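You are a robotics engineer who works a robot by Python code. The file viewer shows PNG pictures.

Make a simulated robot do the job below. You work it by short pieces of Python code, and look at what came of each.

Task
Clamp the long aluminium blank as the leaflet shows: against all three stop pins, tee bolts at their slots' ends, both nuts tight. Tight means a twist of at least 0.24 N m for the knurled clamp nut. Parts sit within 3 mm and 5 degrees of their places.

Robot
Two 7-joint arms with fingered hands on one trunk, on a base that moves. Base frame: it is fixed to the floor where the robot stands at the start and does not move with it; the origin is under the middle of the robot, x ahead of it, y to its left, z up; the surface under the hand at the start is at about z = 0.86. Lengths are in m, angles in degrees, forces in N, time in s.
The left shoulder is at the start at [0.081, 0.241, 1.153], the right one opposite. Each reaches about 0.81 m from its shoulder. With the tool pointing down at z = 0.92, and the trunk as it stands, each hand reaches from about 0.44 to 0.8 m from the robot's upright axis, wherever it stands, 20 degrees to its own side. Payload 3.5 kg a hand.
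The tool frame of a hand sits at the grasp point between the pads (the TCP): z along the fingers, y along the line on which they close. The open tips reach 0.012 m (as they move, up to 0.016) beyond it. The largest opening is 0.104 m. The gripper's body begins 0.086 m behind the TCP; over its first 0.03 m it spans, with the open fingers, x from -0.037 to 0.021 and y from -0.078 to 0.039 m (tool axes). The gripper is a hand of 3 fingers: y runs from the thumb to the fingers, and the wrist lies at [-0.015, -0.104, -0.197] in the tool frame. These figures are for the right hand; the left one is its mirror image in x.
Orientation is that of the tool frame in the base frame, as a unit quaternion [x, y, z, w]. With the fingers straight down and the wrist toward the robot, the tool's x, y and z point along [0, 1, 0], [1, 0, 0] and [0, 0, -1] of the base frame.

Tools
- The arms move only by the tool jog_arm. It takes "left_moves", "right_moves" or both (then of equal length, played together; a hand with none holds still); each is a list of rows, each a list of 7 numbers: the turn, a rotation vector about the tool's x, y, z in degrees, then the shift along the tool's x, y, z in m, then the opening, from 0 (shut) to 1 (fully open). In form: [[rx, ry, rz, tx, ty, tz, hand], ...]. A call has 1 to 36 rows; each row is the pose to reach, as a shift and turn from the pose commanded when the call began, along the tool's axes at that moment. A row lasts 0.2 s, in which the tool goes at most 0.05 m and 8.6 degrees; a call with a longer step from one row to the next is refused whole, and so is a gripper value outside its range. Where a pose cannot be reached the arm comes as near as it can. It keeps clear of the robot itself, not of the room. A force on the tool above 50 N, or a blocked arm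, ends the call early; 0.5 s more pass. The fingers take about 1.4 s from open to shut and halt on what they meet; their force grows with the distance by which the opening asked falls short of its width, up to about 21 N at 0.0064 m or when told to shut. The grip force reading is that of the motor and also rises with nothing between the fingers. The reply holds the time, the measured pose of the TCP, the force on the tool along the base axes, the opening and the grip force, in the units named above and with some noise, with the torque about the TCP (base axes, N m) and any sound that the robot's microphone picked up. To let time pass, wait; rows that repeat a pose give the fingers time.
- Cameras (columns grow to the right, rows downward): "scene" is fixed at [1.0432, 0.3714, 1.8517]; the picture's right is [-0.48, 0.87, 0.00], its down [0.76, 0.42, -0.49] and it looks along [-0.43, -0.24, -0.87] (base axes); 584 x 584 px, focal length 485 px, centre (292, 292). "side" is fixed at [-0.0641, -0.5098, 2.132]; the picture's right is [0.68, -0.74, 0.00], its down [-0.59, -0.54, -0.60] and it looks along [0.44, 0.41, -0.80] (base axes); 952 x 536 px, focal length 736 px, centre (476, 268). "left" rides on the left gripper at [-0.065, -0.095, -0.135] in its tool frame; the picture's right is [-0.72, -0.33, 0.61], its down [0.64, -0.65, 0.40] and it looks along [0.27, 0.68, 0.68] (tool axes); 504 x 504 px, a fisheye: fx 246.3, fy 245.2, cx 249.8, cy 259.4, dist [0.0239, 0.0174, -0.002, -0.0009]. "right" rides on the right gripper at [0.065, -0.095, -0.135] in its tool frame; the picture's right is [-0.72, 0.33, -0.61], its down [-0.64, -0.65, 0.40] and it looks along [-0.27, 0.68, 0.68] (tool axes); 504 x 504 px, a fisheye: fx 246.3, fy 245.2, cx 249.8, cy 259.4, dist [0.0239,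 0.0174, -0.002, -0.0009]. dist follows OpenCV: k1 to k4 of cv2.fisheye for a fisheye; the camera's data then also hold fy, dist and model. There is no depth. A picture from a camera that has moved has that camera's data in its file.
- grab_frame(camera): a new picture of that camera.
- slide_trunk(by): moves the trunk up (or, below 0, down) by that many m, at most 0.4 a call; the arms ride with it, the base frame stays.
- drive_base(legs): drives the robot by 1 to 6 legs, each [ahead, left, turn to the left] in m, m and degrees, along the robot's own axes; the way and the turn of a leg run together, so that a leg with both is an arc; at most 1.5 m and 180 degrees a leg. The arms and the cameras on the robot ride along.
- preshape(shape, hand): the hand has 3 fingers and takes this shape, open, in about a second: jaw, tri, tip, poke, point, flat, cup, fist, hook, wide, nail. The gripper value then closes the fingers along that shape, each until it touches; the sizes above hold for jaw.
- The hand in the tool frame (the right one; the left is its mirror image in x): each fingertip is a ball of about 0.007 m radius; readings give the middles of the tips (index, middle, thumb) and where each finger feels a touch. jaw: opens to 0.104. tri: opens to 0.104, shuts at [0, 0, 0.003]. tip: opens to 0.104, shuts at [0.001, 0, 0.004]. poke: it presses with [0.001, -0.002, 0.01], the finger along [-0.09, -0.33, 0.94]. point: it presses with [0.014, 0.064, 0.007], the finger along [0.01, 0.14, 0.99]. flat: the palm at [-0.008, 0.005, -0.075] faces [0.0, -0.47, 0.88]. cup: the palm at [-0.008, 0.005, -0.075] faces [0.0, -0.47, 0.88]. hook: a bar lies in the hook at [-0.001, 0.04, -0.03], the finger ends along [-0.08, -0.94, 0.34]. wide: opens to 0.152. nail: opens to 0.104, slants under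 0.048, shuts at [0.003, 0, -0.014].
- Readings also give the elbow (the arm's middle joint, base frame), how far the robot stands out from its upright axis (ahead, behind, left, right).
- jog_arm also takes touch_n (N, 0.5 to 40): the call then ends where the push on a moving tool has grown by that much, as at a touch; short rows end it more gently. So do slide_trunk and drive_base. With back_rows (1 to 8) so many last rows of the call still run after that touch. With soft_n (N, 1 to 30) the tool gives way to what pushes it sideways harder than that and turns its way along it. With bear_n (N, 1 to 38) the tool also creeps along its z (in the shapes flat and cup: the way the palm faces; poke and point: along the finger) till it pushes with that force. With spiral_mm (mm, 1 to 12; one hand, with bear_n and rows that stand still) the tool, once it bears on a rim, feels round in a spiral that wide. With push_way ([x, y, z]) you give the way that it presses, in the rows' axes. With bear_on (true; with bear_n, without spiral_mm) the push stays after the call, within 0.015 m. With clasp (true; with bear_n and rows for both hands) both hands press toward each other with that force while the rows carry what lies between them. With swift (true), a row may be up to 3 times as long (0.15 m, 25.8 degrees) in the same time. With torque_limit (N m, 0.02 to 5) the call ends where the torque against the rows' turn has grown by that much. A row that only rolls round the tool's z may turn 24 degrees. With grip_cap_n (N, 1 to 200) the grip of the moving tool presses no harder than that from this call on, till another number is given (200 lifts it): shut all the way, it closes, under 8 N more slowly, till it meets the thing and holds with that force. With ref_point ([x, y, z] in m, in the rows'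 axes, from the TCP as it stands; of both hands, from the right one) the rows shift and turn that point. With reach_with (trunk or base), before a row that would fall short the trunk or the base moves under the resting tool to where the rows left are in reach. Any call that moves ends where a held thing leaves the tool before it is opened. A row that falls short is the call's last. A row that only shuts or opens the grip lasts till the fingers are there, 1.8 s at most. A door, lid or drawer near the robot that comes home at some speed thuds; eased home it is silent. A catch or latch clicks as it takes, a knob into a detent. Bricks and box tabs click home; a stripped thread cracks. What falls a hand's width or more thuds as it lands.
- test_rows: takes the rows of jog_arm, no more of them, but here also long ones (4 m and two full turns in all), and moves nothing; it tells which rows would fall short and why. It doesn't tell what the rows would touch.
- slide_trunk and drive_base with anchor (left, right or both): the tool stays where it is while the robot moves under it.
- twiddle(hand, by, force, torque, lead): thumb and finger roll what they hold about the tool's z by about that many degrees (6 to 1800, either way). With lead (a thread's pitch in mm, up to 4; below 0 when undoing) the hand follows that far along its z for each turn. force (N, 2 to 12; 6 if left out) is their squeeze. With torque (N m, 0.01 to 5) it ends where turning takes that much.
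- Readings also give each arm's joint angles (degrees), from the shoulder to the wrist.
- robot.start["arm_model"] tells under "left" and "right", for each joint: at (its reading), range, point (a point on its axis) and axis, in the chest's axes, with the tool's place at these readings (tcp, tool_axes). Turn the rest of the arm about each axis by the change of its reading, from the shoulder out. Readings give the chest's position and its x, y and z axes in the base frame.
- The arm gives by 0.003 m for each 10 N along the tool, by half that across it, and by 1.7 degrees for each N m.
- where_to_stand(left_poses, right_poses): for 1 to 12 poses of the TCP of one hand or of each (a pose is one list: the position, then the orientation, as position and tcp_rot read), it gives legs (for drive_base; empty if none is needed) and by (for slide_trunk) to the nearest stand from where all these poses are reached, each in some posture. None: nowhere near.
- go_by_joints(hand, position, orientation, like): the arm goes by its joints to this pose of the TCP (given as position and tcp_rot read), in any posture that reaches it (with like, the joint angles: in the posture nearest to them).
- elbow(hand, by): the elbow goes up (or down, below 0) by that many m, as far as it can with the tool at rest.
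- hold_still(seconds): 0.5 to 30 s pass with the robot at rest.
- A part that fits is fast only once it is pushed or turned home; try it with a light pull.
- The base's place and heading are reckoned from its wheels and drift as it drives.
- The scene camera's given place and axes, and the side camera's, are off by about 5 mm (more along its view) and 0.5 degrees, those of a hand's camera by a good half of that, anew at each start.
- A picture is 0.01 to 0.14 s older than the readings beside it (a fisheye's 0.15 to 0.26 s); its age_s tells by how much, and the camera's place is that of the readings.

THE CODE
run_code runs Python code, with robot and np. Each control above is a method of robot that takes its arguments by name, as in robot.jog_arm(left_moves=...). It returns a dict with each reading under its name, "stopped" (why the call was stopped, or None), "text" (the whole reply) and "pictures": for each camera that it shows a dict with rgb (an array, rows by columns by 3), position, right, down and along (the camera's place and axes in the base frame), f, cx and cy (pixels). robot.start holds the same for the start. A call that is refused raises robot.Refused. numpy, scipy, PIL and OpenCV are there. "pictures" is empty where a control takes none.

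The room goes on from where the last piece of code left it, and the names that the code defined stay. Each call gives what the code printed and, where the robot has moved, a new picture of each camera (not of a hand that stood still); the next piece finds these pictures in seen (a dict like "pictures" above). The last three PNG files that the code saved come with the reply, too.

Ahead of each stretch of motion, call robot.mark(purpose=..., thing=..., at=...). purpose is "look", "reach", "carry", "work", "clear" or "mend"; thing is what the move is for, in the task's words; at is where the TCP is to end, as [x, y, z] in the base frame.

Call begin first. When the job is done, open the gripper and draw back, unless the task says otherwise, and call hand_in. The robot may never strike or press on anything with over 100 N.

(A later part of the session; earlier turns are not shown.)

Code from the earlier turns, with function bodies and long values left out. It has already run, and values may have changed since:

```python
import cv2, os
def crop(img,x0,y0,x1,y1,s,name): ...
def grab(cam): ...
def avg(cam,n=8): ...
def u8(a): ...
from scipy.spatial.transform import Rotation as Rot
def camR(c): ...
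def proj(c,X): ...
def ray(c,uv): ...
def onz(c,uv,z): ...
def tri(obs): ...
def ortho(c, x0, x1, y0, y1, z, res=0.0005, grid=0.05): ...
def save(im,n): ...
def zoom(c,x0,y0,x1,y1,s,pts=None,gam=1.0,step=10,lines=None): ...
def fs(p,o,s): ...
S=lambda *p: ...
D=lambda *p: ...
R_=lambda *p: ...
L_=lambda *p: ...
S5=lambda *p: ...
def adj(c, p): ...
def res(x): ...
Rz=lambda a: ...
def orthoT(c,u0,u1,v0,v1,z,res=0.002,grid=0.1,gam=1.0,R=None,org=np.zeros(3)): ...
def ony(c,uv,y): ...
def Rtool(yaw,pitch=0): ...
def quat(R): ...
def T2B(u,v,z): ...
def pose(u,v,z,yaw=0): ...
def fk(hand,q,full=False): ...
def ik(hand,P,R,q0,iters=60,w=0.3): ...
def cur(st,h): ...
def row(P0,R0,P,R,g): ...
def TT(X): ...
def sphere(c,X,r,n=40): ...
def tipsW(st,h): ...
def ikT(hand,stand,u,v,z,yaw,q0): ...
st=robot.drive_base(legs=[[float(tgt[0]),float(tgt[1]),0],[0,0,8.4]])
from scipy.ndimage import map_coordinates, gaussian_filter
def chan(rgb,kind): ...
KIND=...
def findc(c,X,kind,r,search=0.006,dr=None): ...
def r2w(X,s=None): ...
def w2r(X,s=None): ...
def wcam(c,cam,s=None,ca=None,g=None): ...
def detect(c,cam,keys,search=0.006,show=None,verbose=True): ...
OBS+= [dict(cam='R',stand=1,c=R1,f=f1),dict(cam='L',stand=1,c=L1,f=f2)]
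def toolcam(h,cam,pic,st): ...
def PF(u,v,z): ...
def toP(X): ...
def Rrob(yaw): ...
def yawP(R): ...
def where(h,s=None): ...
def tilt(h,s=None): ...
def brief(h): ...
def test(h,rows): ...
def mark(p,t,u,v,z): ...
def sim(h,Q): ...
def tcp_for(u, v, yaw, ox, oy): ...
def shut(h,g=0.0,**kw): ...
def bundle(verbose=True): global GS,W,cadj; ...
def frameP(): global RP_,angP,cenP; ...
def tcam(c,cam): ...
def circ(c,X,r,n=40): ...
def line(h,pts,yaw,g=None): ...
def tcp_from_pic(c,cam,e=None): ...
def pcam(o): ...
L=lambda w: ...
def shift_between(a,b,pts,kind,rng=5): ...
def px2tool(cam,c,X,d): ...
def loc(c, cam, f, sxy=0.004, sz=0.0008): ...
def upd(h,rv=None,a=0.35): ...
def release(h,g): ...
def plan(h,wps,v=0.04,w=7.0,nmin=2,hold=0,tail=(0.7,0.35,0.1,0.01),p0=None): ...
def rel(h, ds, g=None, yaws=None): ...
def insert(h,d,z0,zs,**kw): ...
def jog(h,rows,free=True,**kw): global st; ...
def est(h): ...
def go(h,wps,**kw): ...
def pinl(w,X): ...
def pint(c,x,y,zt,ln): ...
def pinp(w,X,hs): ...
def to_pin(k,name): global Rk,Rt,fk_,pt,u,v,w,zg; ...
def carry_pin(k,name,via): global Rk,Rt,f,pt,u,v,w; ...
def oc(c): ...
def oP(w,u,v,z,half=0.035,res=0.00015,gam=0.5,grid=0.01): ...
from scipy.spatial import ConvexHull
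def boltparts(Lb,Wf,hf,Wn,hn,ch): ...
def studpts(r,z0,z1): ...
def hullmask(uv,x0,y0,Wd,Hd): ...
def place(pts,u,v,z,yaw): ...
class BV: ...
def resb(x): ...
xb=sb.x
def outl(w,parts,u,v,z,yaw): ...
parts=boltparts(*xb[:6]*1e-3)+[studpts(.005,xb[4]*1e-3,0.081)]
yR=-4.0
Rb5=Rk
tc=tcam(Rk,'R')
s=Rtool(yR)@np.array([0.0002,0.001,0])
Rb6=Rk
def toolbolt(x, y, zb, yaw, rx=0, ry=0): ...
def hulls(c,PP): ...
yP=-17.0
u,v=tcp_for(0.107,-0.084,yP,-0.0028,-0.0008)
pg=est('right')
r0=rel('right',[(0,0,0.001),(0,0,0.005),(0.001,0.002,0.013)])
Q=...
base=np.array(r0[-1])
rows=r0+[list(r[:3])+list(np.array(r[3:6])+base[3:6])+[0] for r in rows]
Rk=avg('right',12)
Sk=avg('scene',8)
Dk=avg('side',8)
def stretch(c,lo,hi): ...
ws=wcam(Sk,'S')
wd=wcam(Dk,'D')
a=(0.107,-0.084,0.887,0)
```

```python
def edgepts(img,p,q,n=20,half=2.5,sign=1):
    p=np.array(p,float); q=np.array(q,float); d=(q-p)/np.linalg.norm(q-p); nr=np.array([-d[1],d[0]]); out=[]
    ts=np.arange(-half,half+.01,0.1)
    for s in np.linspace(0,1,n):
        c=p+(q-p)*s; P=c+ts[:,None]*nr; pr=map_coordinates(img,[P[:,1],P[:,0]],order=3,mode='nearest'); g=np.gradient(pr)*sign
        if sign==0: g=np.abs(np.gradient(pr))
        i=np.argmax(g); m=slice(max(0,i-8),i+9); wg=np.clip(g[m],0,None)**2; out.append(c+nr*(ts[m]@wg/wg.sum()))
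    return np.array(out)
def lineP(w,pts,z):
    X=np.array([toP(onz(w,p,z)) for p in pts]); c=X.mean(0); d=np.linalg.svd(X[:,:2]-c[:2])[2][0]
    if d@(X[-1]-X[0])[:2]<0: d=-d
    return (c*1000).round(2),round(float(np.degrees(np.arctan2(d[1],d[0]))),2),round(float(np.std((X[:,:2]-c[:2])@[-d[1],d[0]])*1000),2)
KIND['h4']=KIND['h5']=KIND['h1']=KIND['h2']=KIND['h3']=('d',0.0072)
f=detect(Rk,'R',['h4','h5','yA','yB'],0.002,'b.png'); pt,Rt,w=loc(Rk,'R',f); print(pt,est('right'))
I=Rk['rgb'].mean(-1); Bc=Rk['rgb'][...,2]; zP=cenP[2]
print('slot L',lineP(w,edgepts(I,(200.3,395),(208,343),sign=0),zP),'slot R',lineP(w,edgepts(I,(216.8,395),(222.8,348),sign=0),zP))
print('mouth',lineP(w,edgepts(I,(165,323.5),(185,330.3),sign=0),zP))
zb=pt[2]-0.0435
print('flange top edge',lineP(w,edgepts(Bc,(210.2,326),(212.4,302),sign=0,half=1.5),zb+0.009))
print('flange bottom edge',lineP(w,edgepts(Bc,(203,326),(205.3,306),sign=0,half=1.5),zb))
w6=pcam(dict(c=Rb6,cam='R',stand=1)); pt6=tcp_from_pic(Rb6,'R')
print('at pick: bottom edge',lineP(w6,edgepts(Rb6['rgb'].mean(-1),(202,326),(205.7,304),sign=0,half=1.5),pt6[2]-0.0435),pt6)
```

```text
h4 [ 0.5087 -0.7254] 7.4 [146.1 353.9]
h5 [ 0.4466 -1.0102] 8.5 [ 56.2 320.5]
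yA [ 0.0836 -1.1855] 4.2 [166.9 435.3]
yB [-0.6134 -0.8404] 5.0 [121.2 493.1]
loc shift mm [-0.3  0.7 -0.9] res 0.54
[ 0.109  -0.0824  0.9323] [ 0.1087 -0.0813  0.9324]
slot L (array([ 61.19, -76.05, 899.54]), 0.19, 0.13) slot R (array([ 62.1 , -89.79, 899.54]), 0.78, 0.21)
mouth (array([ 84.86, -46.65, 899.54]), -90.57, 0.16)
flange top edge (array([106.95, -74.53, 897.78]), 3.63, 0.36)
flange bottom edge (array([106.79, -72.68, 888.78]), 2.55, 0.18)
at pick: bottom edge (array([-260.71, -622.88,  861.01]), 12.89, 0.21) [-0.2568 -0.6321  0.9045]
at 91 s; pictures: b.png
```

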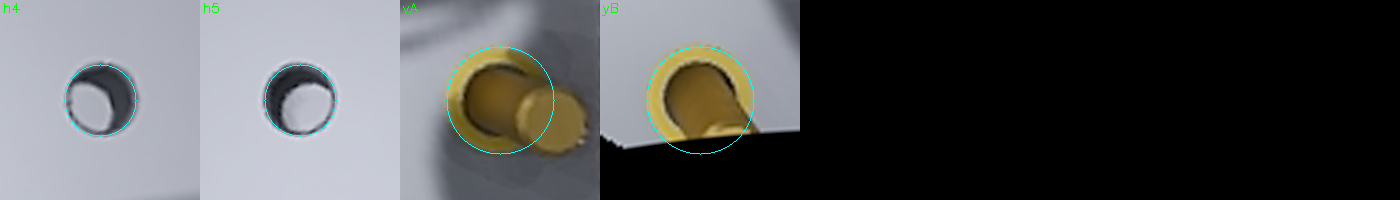

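```python
OBS.append(dict(cam='R',stand=1,c=Rk,f={k:f[k] for k in ['h4','h5']}))
dz=[-0.003,-0.006,-0.009,-0.011,-0.0125,-0.014,-0.0155,-0.017,-0.0185,-0.020,-0.0215]
fr=[0.4,0.8]+[1]*9
jog('right',rel('right',[(-0.001*a,0.001*a,z) for a,z in zip(fr,dz)],yaws=[-2.5*a for a in fr]),touch_n=2,grip_cap_n=8); print(st['right_fingertips'])
Rk=avg('right',10)
f=detect(Rk,'R',['h4','h5'],0.002); pt,Rt,w=loc(Rk,'R',f); print(pt)
a=(0.106,-0.083,pt[2]-0.0435,0)
save(np.hstack([zoom(stretch(Rk,0,70),185,280,275,370,10,gam=0.8,lines=outl(w,parts,*a)),zoom(Rk,185,280,275,370,10,gam=0.6)]),'a.png')
```

```text
t 93.0 right at [106.8 -80.5 917.8] yaw -19.6 tilt [ 0.08 -0.08] F [-0.4  0.2 -0.5] M [-0.02, 0.0, -0.01] w 0.0002 gf 7.9 stop stopped in row 9 (right hand): the force on the tool changed by as much as was asked; the commanded pose now lies on the row's line, as far along as the tool got q [86.8, 52.5, -73.6, 71.7, 46.6, -77.3, 67.7] elb [-0.213 -0.238  1.108]
   > right_touch: [[0.0013, 0.0034, 0.0029], [-0.0071, 0.0047, 0.005], [-0.0009, -0.0036, 0.0031]]
   > right joints allow a turn about the tool's z of: [50.0, -80.0]
   > stopped in row 9 (right hand): the force on the tool changed by as much as was asked; the commanded pose now lies on the row's line, as far along as the tool got
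   est [107.4 -80.4 917.8] -19.6
[[0.0054, 0.0007, 0.0026], [-0.011, 0.0066, 0.0028], [-0.0009, -0.0081, 0.0034]]
h4 [ 0.7124 -0.2344] 7.2 [156.6 354.1]
h5 [ 0.4915 -0.3618] 8.6 [ 57.8 322.7]
loc shift mm [-0.6  0.3  0.2] res 0.17
[ 0.1071 -0.0809  0.9193]
at 93 s; pictures: scene, right, side, a.png
```

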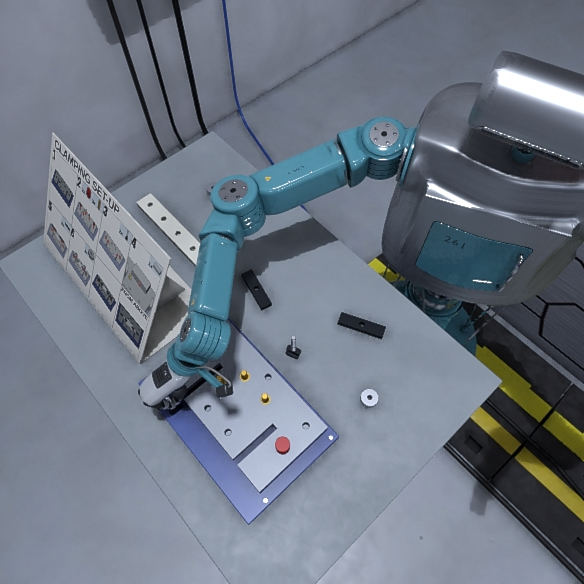

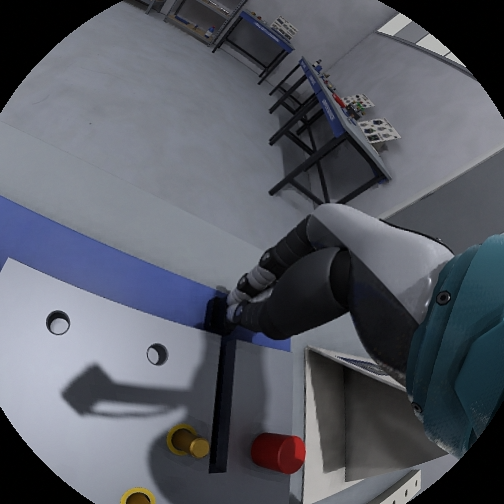

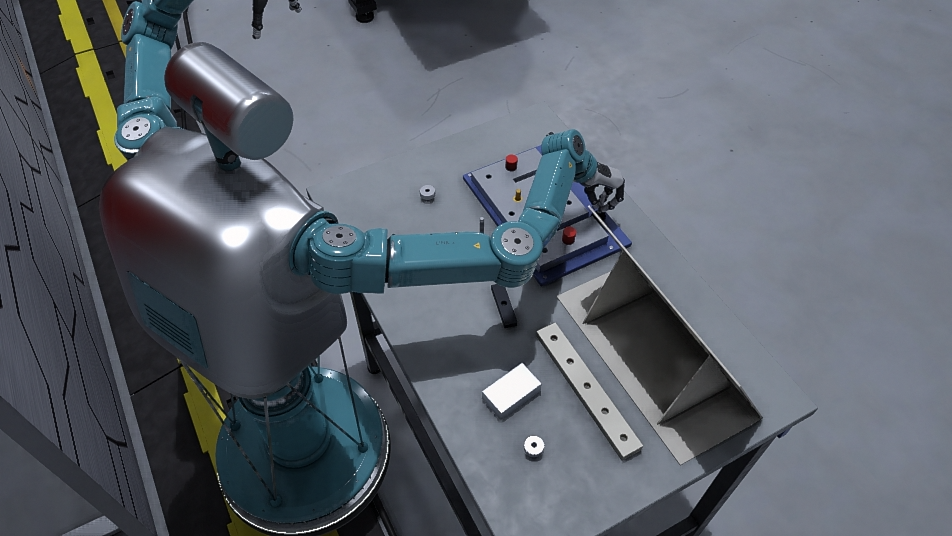

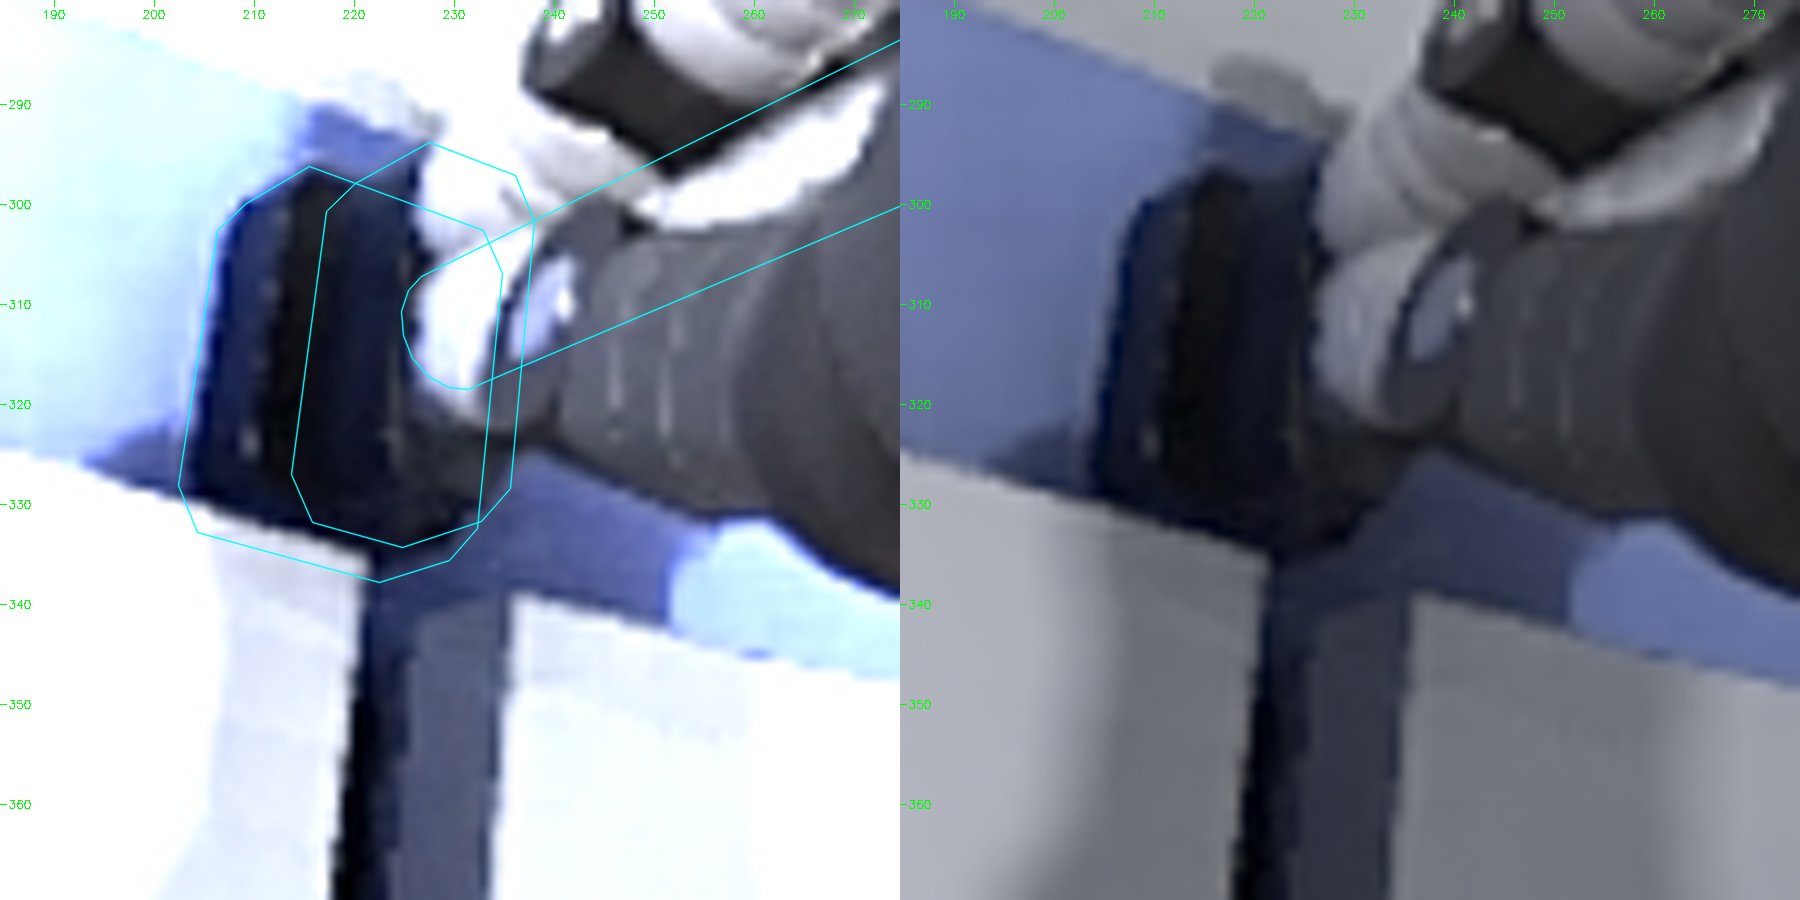

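```python
I=Rk['rgb'].mean(-1); Bc=Rk['rgb'][...,2]
print('slot L',lineP(w,edgepts(I,(217.8,368),(221,340),sign=0),zP),'slot R',lineP(w,edgepts(I,(233.8,368),(235.6,343),sign=0),zP))
for zb in (0.8745,0.876):
    print('flange top edge',lineP(w,edgepts(Bc,(211,324),(213.6,302),sign=0,half=1.5),zb+0.009))
    print('flange bottom edge',lineP(w,edgepts(Bc,(204,323),(206.8,304),sign=0,half=1.5),zb))
    print('neck glint',toP(onz(w,(223.7,322.5),zb+0.0215)),'flange glint',toP(onz(w,(209.5,323.5),zb+0.009)))
print(toP(r2w(cur(st,'right')[0]+cur(st,'right')[1]@np.array([-0.0028,0.0005,0]))))
```

```text
slot L (array([ 70.65, -76.65, 899.54]), -0.19, 0.15) slot R (array([ 72.09, -90.32, 899.54]), -0.21, 0.19)
flange top edge (array([106.91, -74.4 , 883.5 ]), -0.26, 0.21)
flange bottom edge (array([108.24, -72.85, 874.5 ]), -0.4, 0.2)
neck glint [ 0.097  -0.0797  0.896 ] flange glint [ 0.0973 -0.0738  0.8835]
flange top edge (array([106.28, -73.63, 885.  ]), -0.26, 0.21)
flange bottom edge (array([107.63, -72.14, 876.  ]), -0.4, 0.2)
neck glint [ 0.0964 -0.0788  0.8975] flange glint [ 0.0967 -0.0731  0.885 ]
[ 0.1064 -0.0834  0.9178]
at 93 s; pictures: none, as the robot has not moved
```

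```python
mark('work','right tee bolt',0.001,-0.0805,0.918)
du=[2,4.5,7,9.5,12.5,16,20,25,35,50,65,80,92,97,100,102.5,104.5,106,107.5,109,110.5]
jog('right',rel('right',[(-d*1e-3,0,0) for d in du]),touch_n=2.5,grip_cap_n=8); print(st['right_fingertips'])
Rk=avg('right',6)
f=detect(Rk,'R',['h4','h5','h2','h1'],0.002); pt,Rt,w=loc(Rk,'R',f); print(pt)
a=(0.0,-0.0835,0.875,0)
save(np.hstack([zoom(stretch(Rk,0,90),185,270,285,370,9,gam=0.8,lines=outl(w,parts,*a)),zoom(Rk,185,270,285,370,9,gam=0.6)]),'a.png')
```

```text
t 94.6 right at [ 98.  -81.4 919. ] yaw -19.6 tilt [-0.08 -0.08] F [-1.4  0.3 -2.4] M [-0.04, 0.01, 0.02] w 0.0002 gf 7.6 stop stopped in row 6 (right hand): the force on the tool changed by as much as was asked; the commanded pose now lies on the row's line, as far along as the tool got q [86.2, 53.9, -73.3, 75.0, 46.4, -78.5, 69.1] elb [-0.216 -0.244  1.105]
   > right_touch: [[0.0014, 0.0026, 0.0032], [-0.0068, 0.0047, 0.0041], [-0.0026, -0.0027, 0.0028]]
   > right joints allow a turn about the tool's z of: [60.0, -90.0]
   > stopped in row 6 (right hand): the force on the tool changed by as much as was asked; the commanded pose now lies on the row's line, as far along as the tool got
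   est [ 98.  -81.4 919. ] -19.6
[[0.0054, 0.0007, 0.0026], [-0.011, 0.0066, 0.0028], [-0.0009, -0.0081, 0.0034]]
h4 [ 0.5911 -1.5947] 6.8 [158.7 341.2]
h5 [ 0.5118 -1.5159] 8.3 [ 62.4 308.8]
h2 [-1.6318 -3.295 ] 1.7 [ 82.1 538.6]
h1 [-0.8738 -3.0392] 1.7 [259.4 509.6]
loc shift mm [-0.   2.2 -1.8] res 1.45
[ 0.0985 -0.081   0.9181]
at 95 s; pictures: scene, right, side, a.png
```

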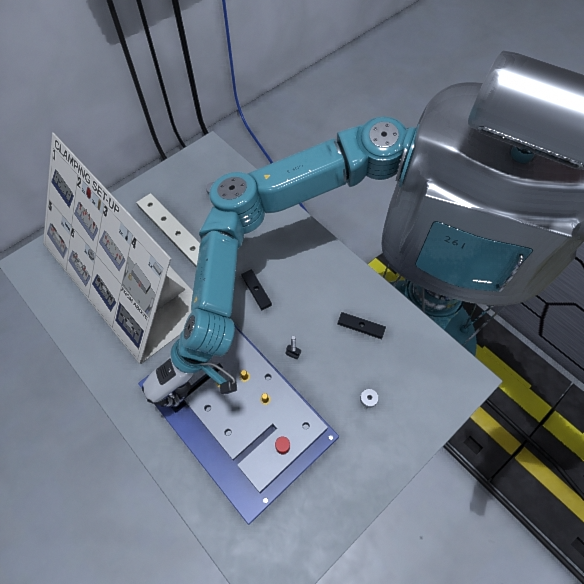

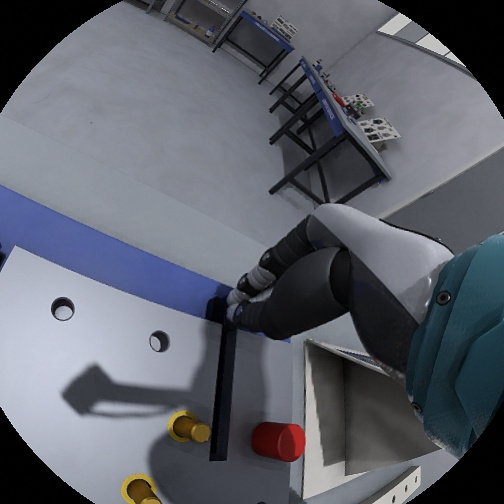

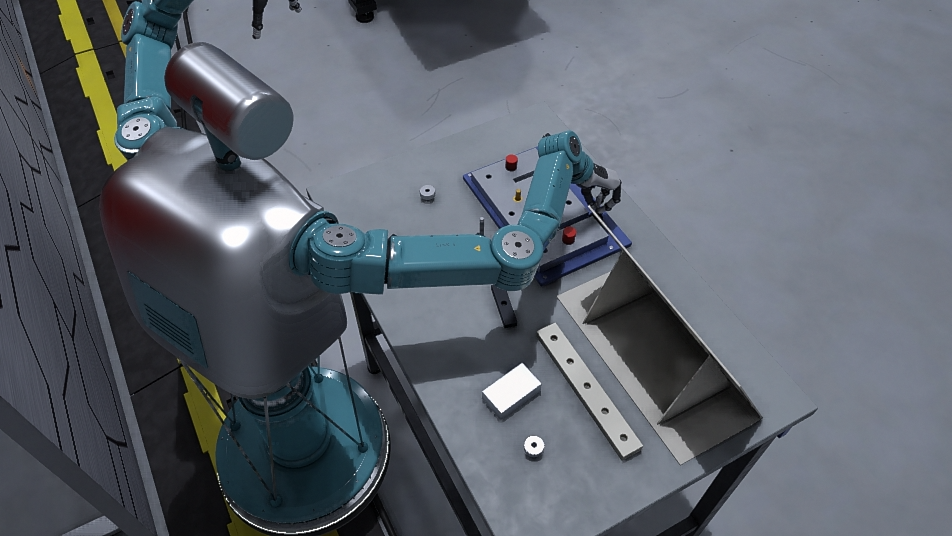

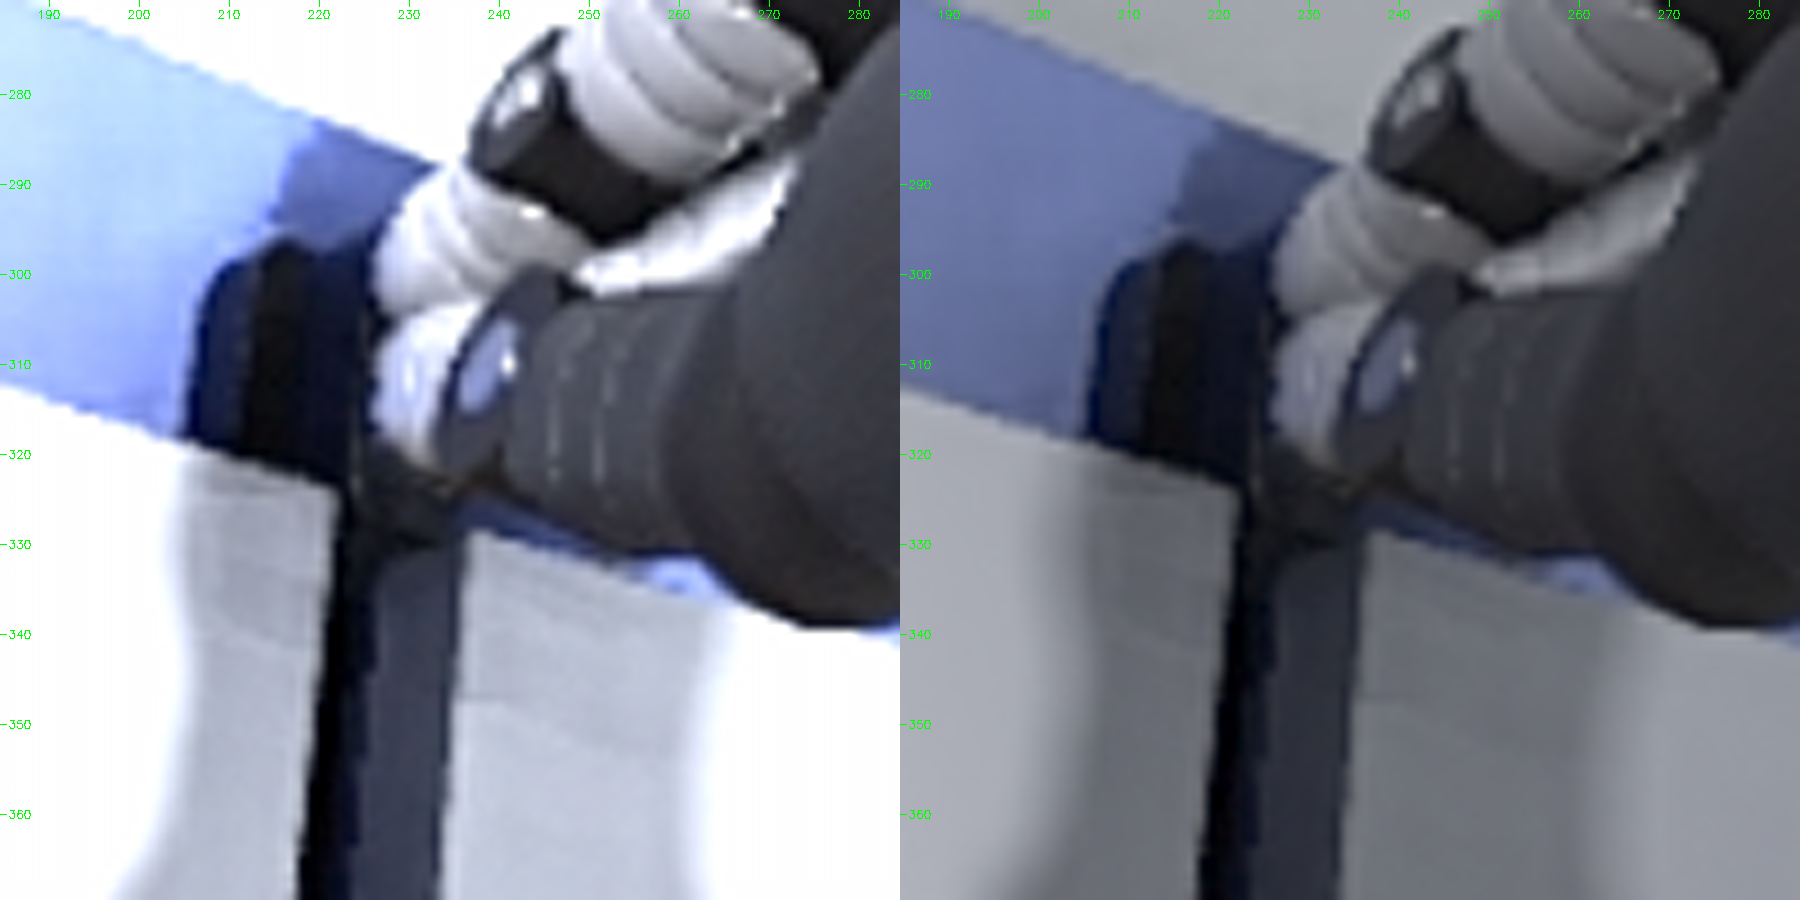

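```python
def still(h,t=1.0):
    global st
    st=robot.hold_still(seconds=t); brief(h); print('mean F plate',(RP_.T@np.array(st.get(h+'_mean force',st[h+'_contact_force']))).round(2),'M plate',(RP_.T@np.array(st[h+'_moment'])).round(3))
still('right',1.0)
Sk=avg('scene',8); ws=wcam(Sk,'S'); Dk=avg('side',8); wd=wcam(Dk,'D')
a=(0.0975,-0.0835,0.874,0)
save(np.hstack([zoom(stretch(Sk,0,160),150,380,200,425,18,gam=0.6,lines=outl(ws,parts,*a)),zoom(stretch(Sk,0,200),205,440,255,485,18,gam=0.7)]),'a.png')
```

```text
t 95.6 right at [ 98.1 -81.3 918.9] yaw -19.6 tilt [0. 0.] F [ 0.5 -0.3 -0.8] M [0.01, 0.0, -0.01] w 0.0002 gf 8.2 stop None q [86.2, 53.9, -73.3, 75.0, 46.4, -78.4, 69.1] elb [-0.216 -0.244  1.105]
   > left_mean force: [0.25, 0.05, 0.02]
   > right_mean force: [-0.18, 0.03, -0.9]
   > right_touch: [[0.0006, 0.0027, 0.0037], [-0.0069, 0.0054, 0.0047], [-0.0022, -0.0027, 0.0029]]
mean F plate [-0.18 -0.03 -0.9 ] M plate [ 0.009  0.003 -0.01 ]
at 96 s; pictures: scene, side, a.png
```

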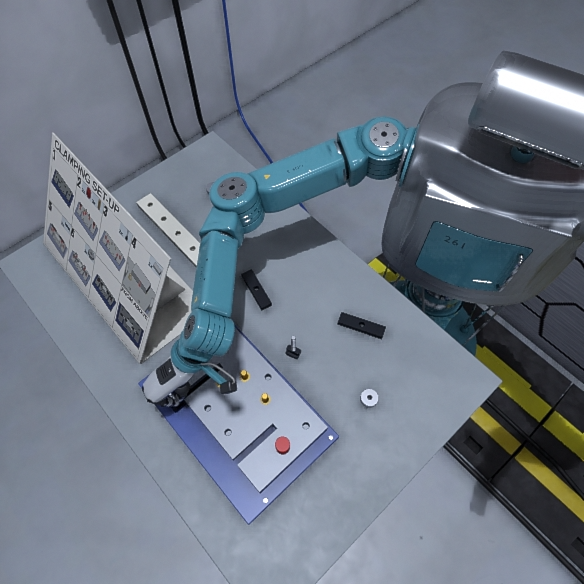

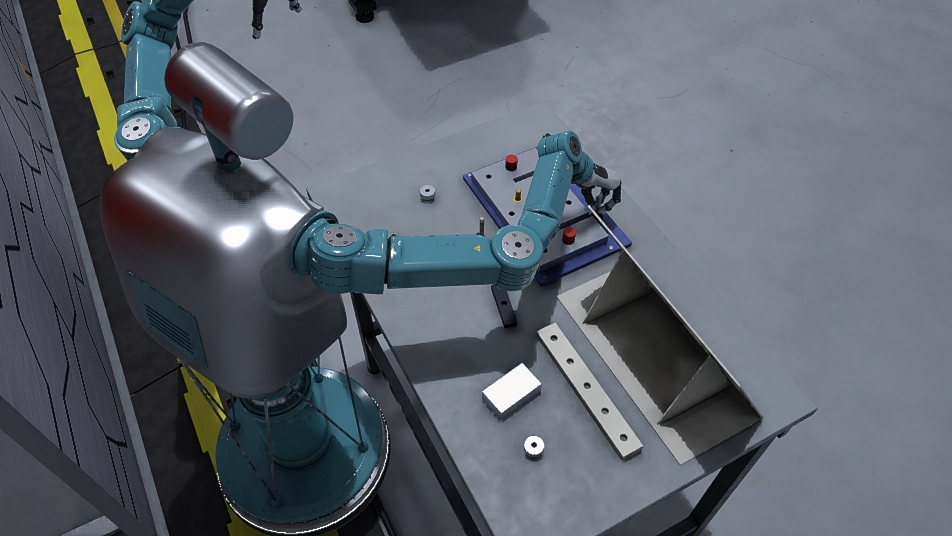

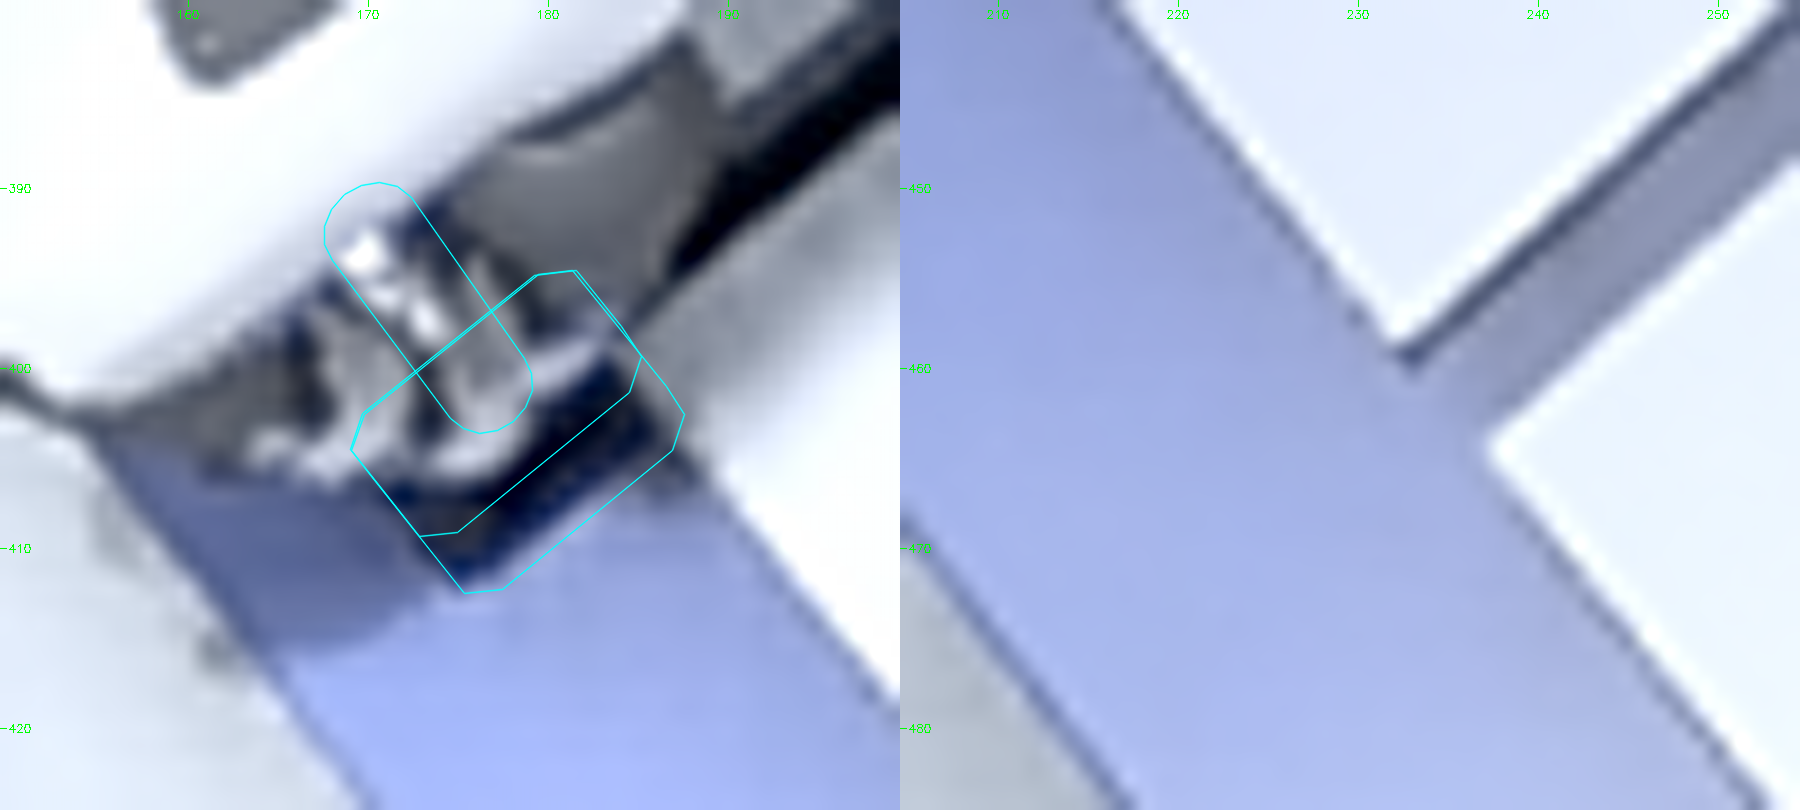

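```python
ds=[(0.0003,0,-0.0008),(0,0,-0.0013)]+[(-d*1e-3,0,-0.0013) for d in [1.5,3.5,6,9,12.5,17,25,40,55,70,83,88,91,93.5,95.5,97,98.5,100,101.5]]
jog('right',rel('right',ds),touch_n=3.5,grip_cap_n=8); print(st['right_fingertips'])
Rk=avg('right',6)
f=detect(Rk,'R',['h4','h5'],0.002); pt,Rt,w=loc(Rk,'R',f); print(pt)
a=(0.0,-0.0835,0.875,0)
save(np.hstack([zoom(stretch(Rk,0,90),185,270,285,370,9,gam=0.8,lines=outl(w,parts,*a)),zoom(Rk,185,270,285,370,9,gam=0.6)]),'a.png')
```

```text
t 97.2 right at [ 96.4 -80.8 917.8] yaw -19.6 tilt [-0.08  0.08] F [0.2 0.5 0.2] M [0.0, -0.01, 0.01] w 0.0013 gf 7.2 stop stopped in row 5 (right hand): the force on the tool changed by as much as was asked; the commanded pose now lies on the row's line, as far along as the tool got q [85.9, 54.2, -73.1, 75.7, 46.3, -78.7, 69.4] elb [-0.219 -0.245  1.103]
   > right_touch: [[0.0014, 0.0012, 0.002], [-0.0075, 0.0051, 0.0025], [-0.0022, -0.0015, 0.0021]]
   > right joints allow a turn about the tool's z of: [60.0, -90.0]
   > stopped in row 5 (right hand): the force on the tool changed by as much as was asked; the commanded pose now lies on the row's line, as far along as the tool got
   est [ 96.4 -80.8 917.8] -19.6
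[[0.006, 0.0004, 0.0036], [-0.0119, 0.0071, 0.0027], [-0.0009, -0.0071, 0.0014]]
h4 [-0.048   0.1421] 7.0 [160.  338.3]
h5 [-0.2516 -0.3488] 8.5 [ 63.8 305.8]
loc shift mm [-0.   0.2  0.7] res 0.18
[ 0.0965 -0.081   0.9182]
at 97 s; pictures: scene, side, a.png
```

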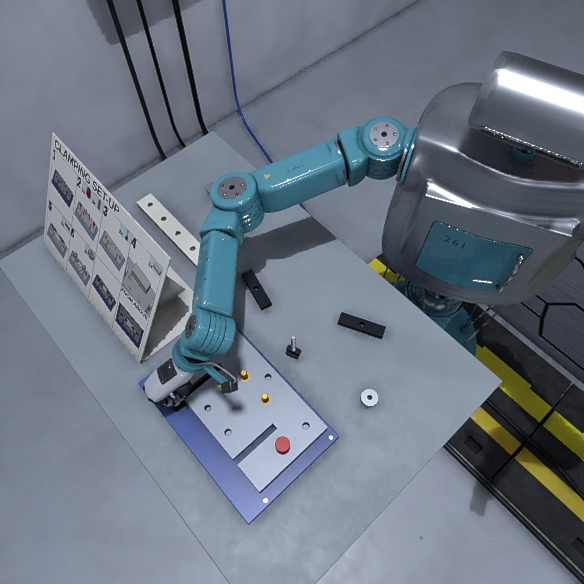

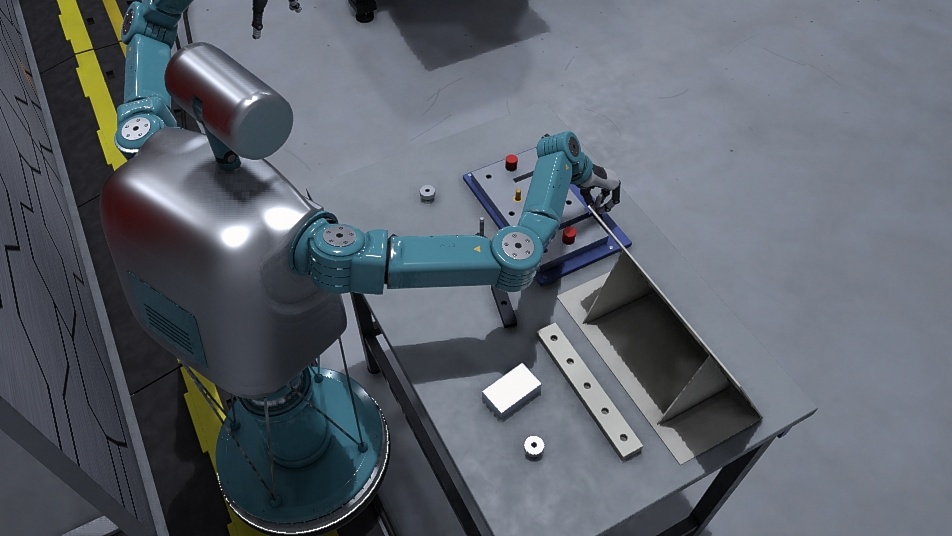

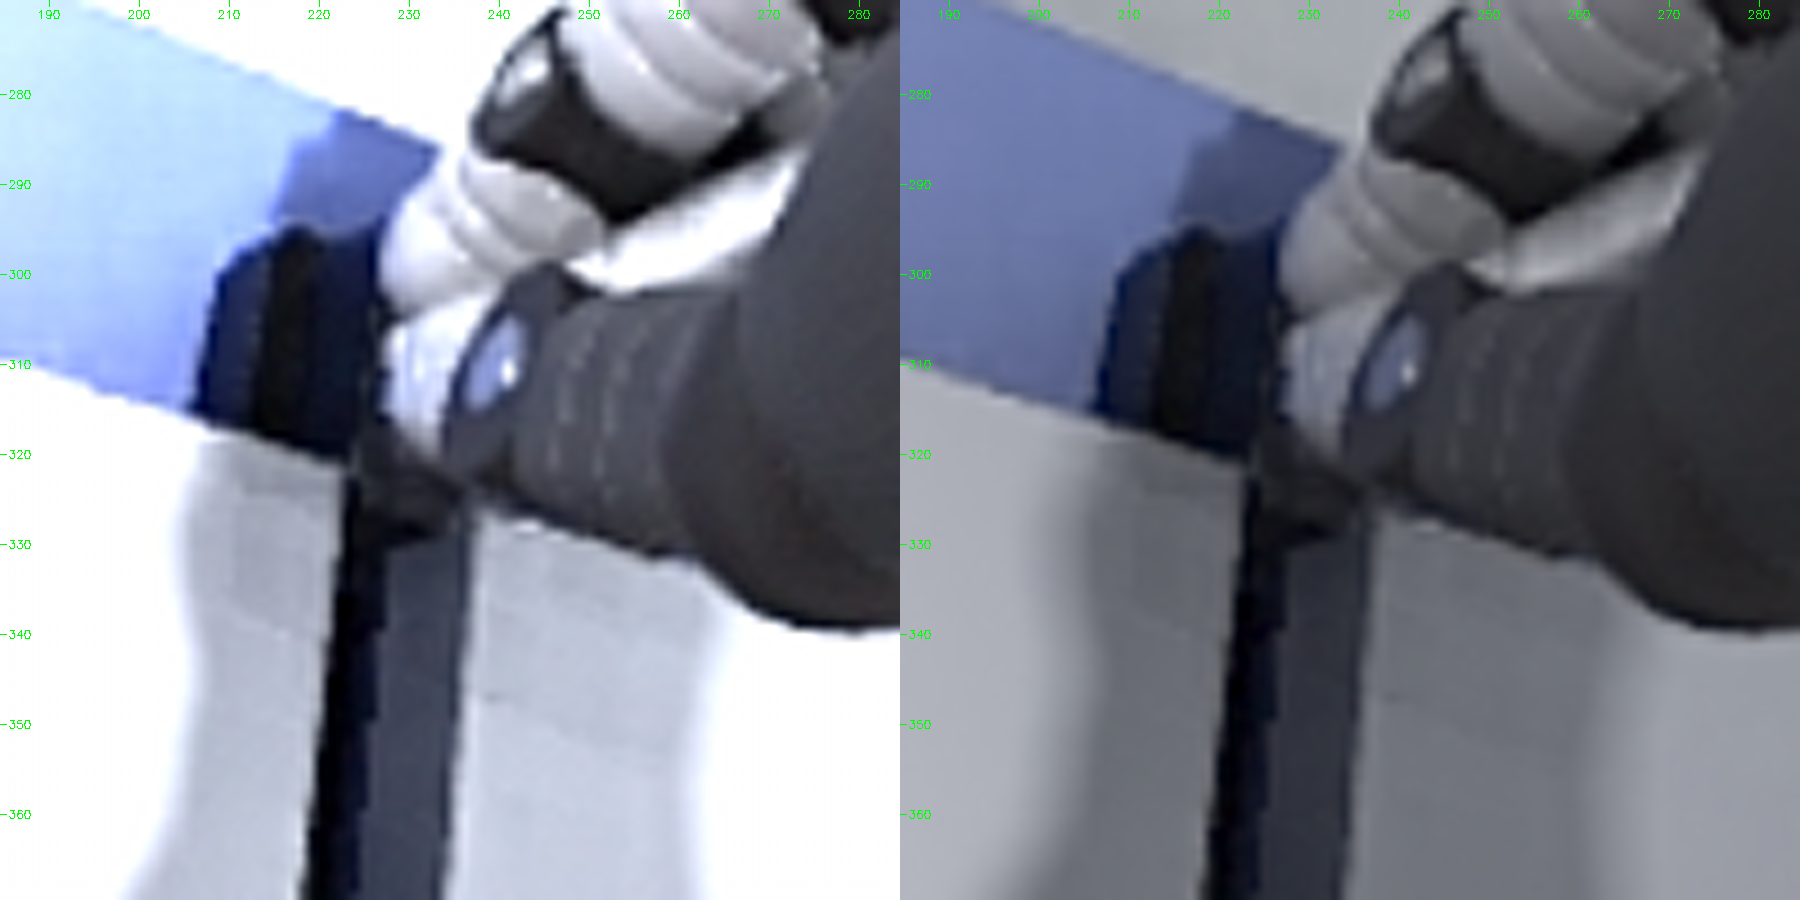

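```python
Rk=avg('right',16); w['rgb']=Rk['rgb']
I=Rk['rgb'].mean(-1); Bc=Rk['rgb'][...,2]; zb=0.8745
print('slot L',lineP(w,edgepts(I,(219,366),(222.3,328),sign=0),zP),'slot R',lineP(w,edgepts(I,(234.3,366),(237,332),sign=0),zP))
print('flange top edge',lineP(w,edgepts(Bc,(212.5,316),(214.8,300),sign=0,half=1.5),zb+0.009))
print('flange bottom edge',lineP(w,edgepts(Bc,(206.3,313),(208.6,302),sign=0,half=1.5),zb))
print('neck foot',lineP(w,edgepts(Bc,(217.5,317),(219.5,300),sign=0,half=1.5),zb+0.009))
ws2=stretch(w,0,60)
a=oP(ws2,0.092,-0.0835,0.896,half=0.024,res=0.00006,gam=1.0,grid=0.004)
b=oP(stretch(oc(Rb5),10,90),xb[7]*1e-3,xb[8]*1e-3,0.8605+0.0215,half=0.024,res=0.00006,gam=1.0,grid=0.004)
save(np.hstack([a,b]),'a.png')
```

```text
slot L (array([ 65.19, -76.4 , 899.54]), 0.19, 0.17) slot R (array([ 66.42, -90.07, 899.54]), 0.28, 0.21)
flange top edge (array([100.49, -74.67, 883.5 ]), -1.06, 0.17)
flange bottom edge (array([103.03, -73.4 , 874.5 ]), -2.88, 0.15)
neck foot (array([101.71, -80.4 , 883.5 ]), 1.65, 0.5)
at 97 s; pictures: a.png
```

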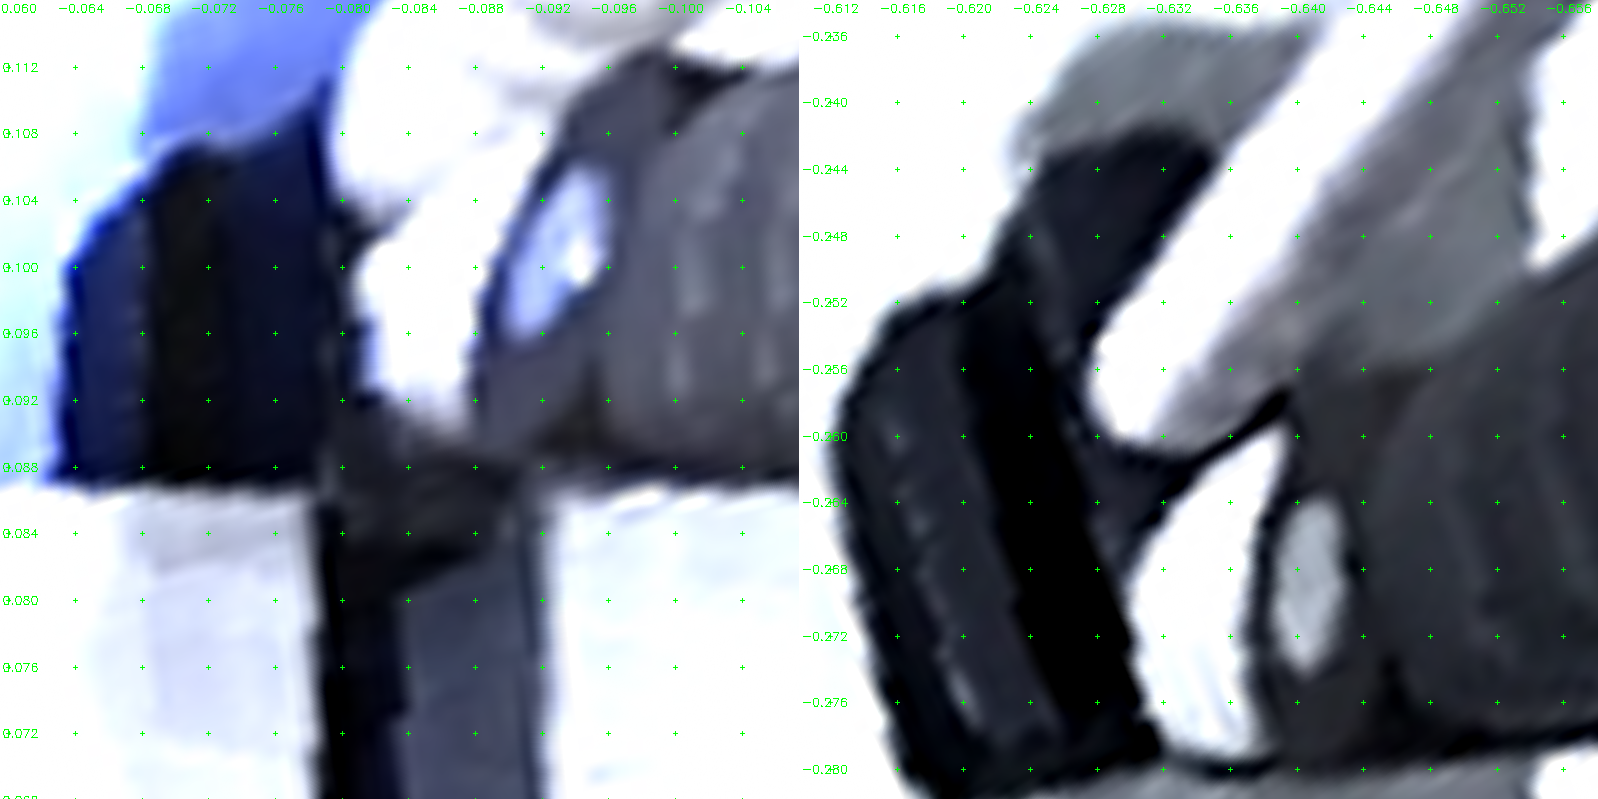

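```python
dv=0.0018
ds=[(0.001,dv*.6,0),(0.0005,dv,0)]+[(-d*1e-3,dv,0) for d in [1.5,3.5,6,9,12.5,17,25,40,55,70,82,87,90,92.5,94.5,96,97.5,99,100.5]]
jog('right',rel('right',ds,yaws=[0.6]+[1.0]*(len(ds)-1)),touch_n=3.5,grip_cap_n=8); print(st['right_fingertips'])
Rk=avg('right',6)
f=detect(Rk,'R',['h4','h5'],0.002); pt,Rt,w=loc(Rk,'R',f); print(pt)
save(np.hstack([zoom(stretch(Rk,0,90),185,270,285,370,9,gam=0.8),zoom(Rk,185,270,285,370,9,gam=0.6)]),'a.png')
```

```text
t 100.0 right at [ 73.4 -80.4 917.9] yaw -18.6 tilt [0. 0.] F [-1.3 -0.3  0. ] M [0.0, 0.01, -0.02] w 0.0 gf 8.0 stop stopped in row 10 (right hand): the force on the tool changed by as much as was asked; the commanded pose now lies on the row's line, as far along as the tool got q [84.4, 57.4, -72.5, 83.6, 46.1, -81.0, 72.3] elb [-0.224 -0.264  1.106]
   > right_touch: [[0.0026, 0.002, 0.0012], [-0.0066, 0.005, 0.0043], [-0.0022, -0.0022, 0.0031]]
   > right joints allow a turn about the tool's z of: [70.0, -100.0]
   > stopped in row 10 (right hand): the force on the tool changed by as much as was asked; the commanded pose now lies on the row's line, as far along as the tool got
   est [ 73.4 -80.4 917.9] -18.6
[[0.006, 0.0004, 0.0036], [-0.0103, 0.0067, 0.0034], [0.0003, -0.0084, 0.0039]]
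h4 [ 0.0688 -1.4544] 6.4 [168.3 305.7]
h5 [ 0.07   -1.7706] 7.6 [ 79.6 270.1]
loc shift mm [-0.3  1.7  0.4] res 0.1
[ 0.0734 -0.0799  0.9182]
at 100 s; pictures: scene, right, side, a.png
```

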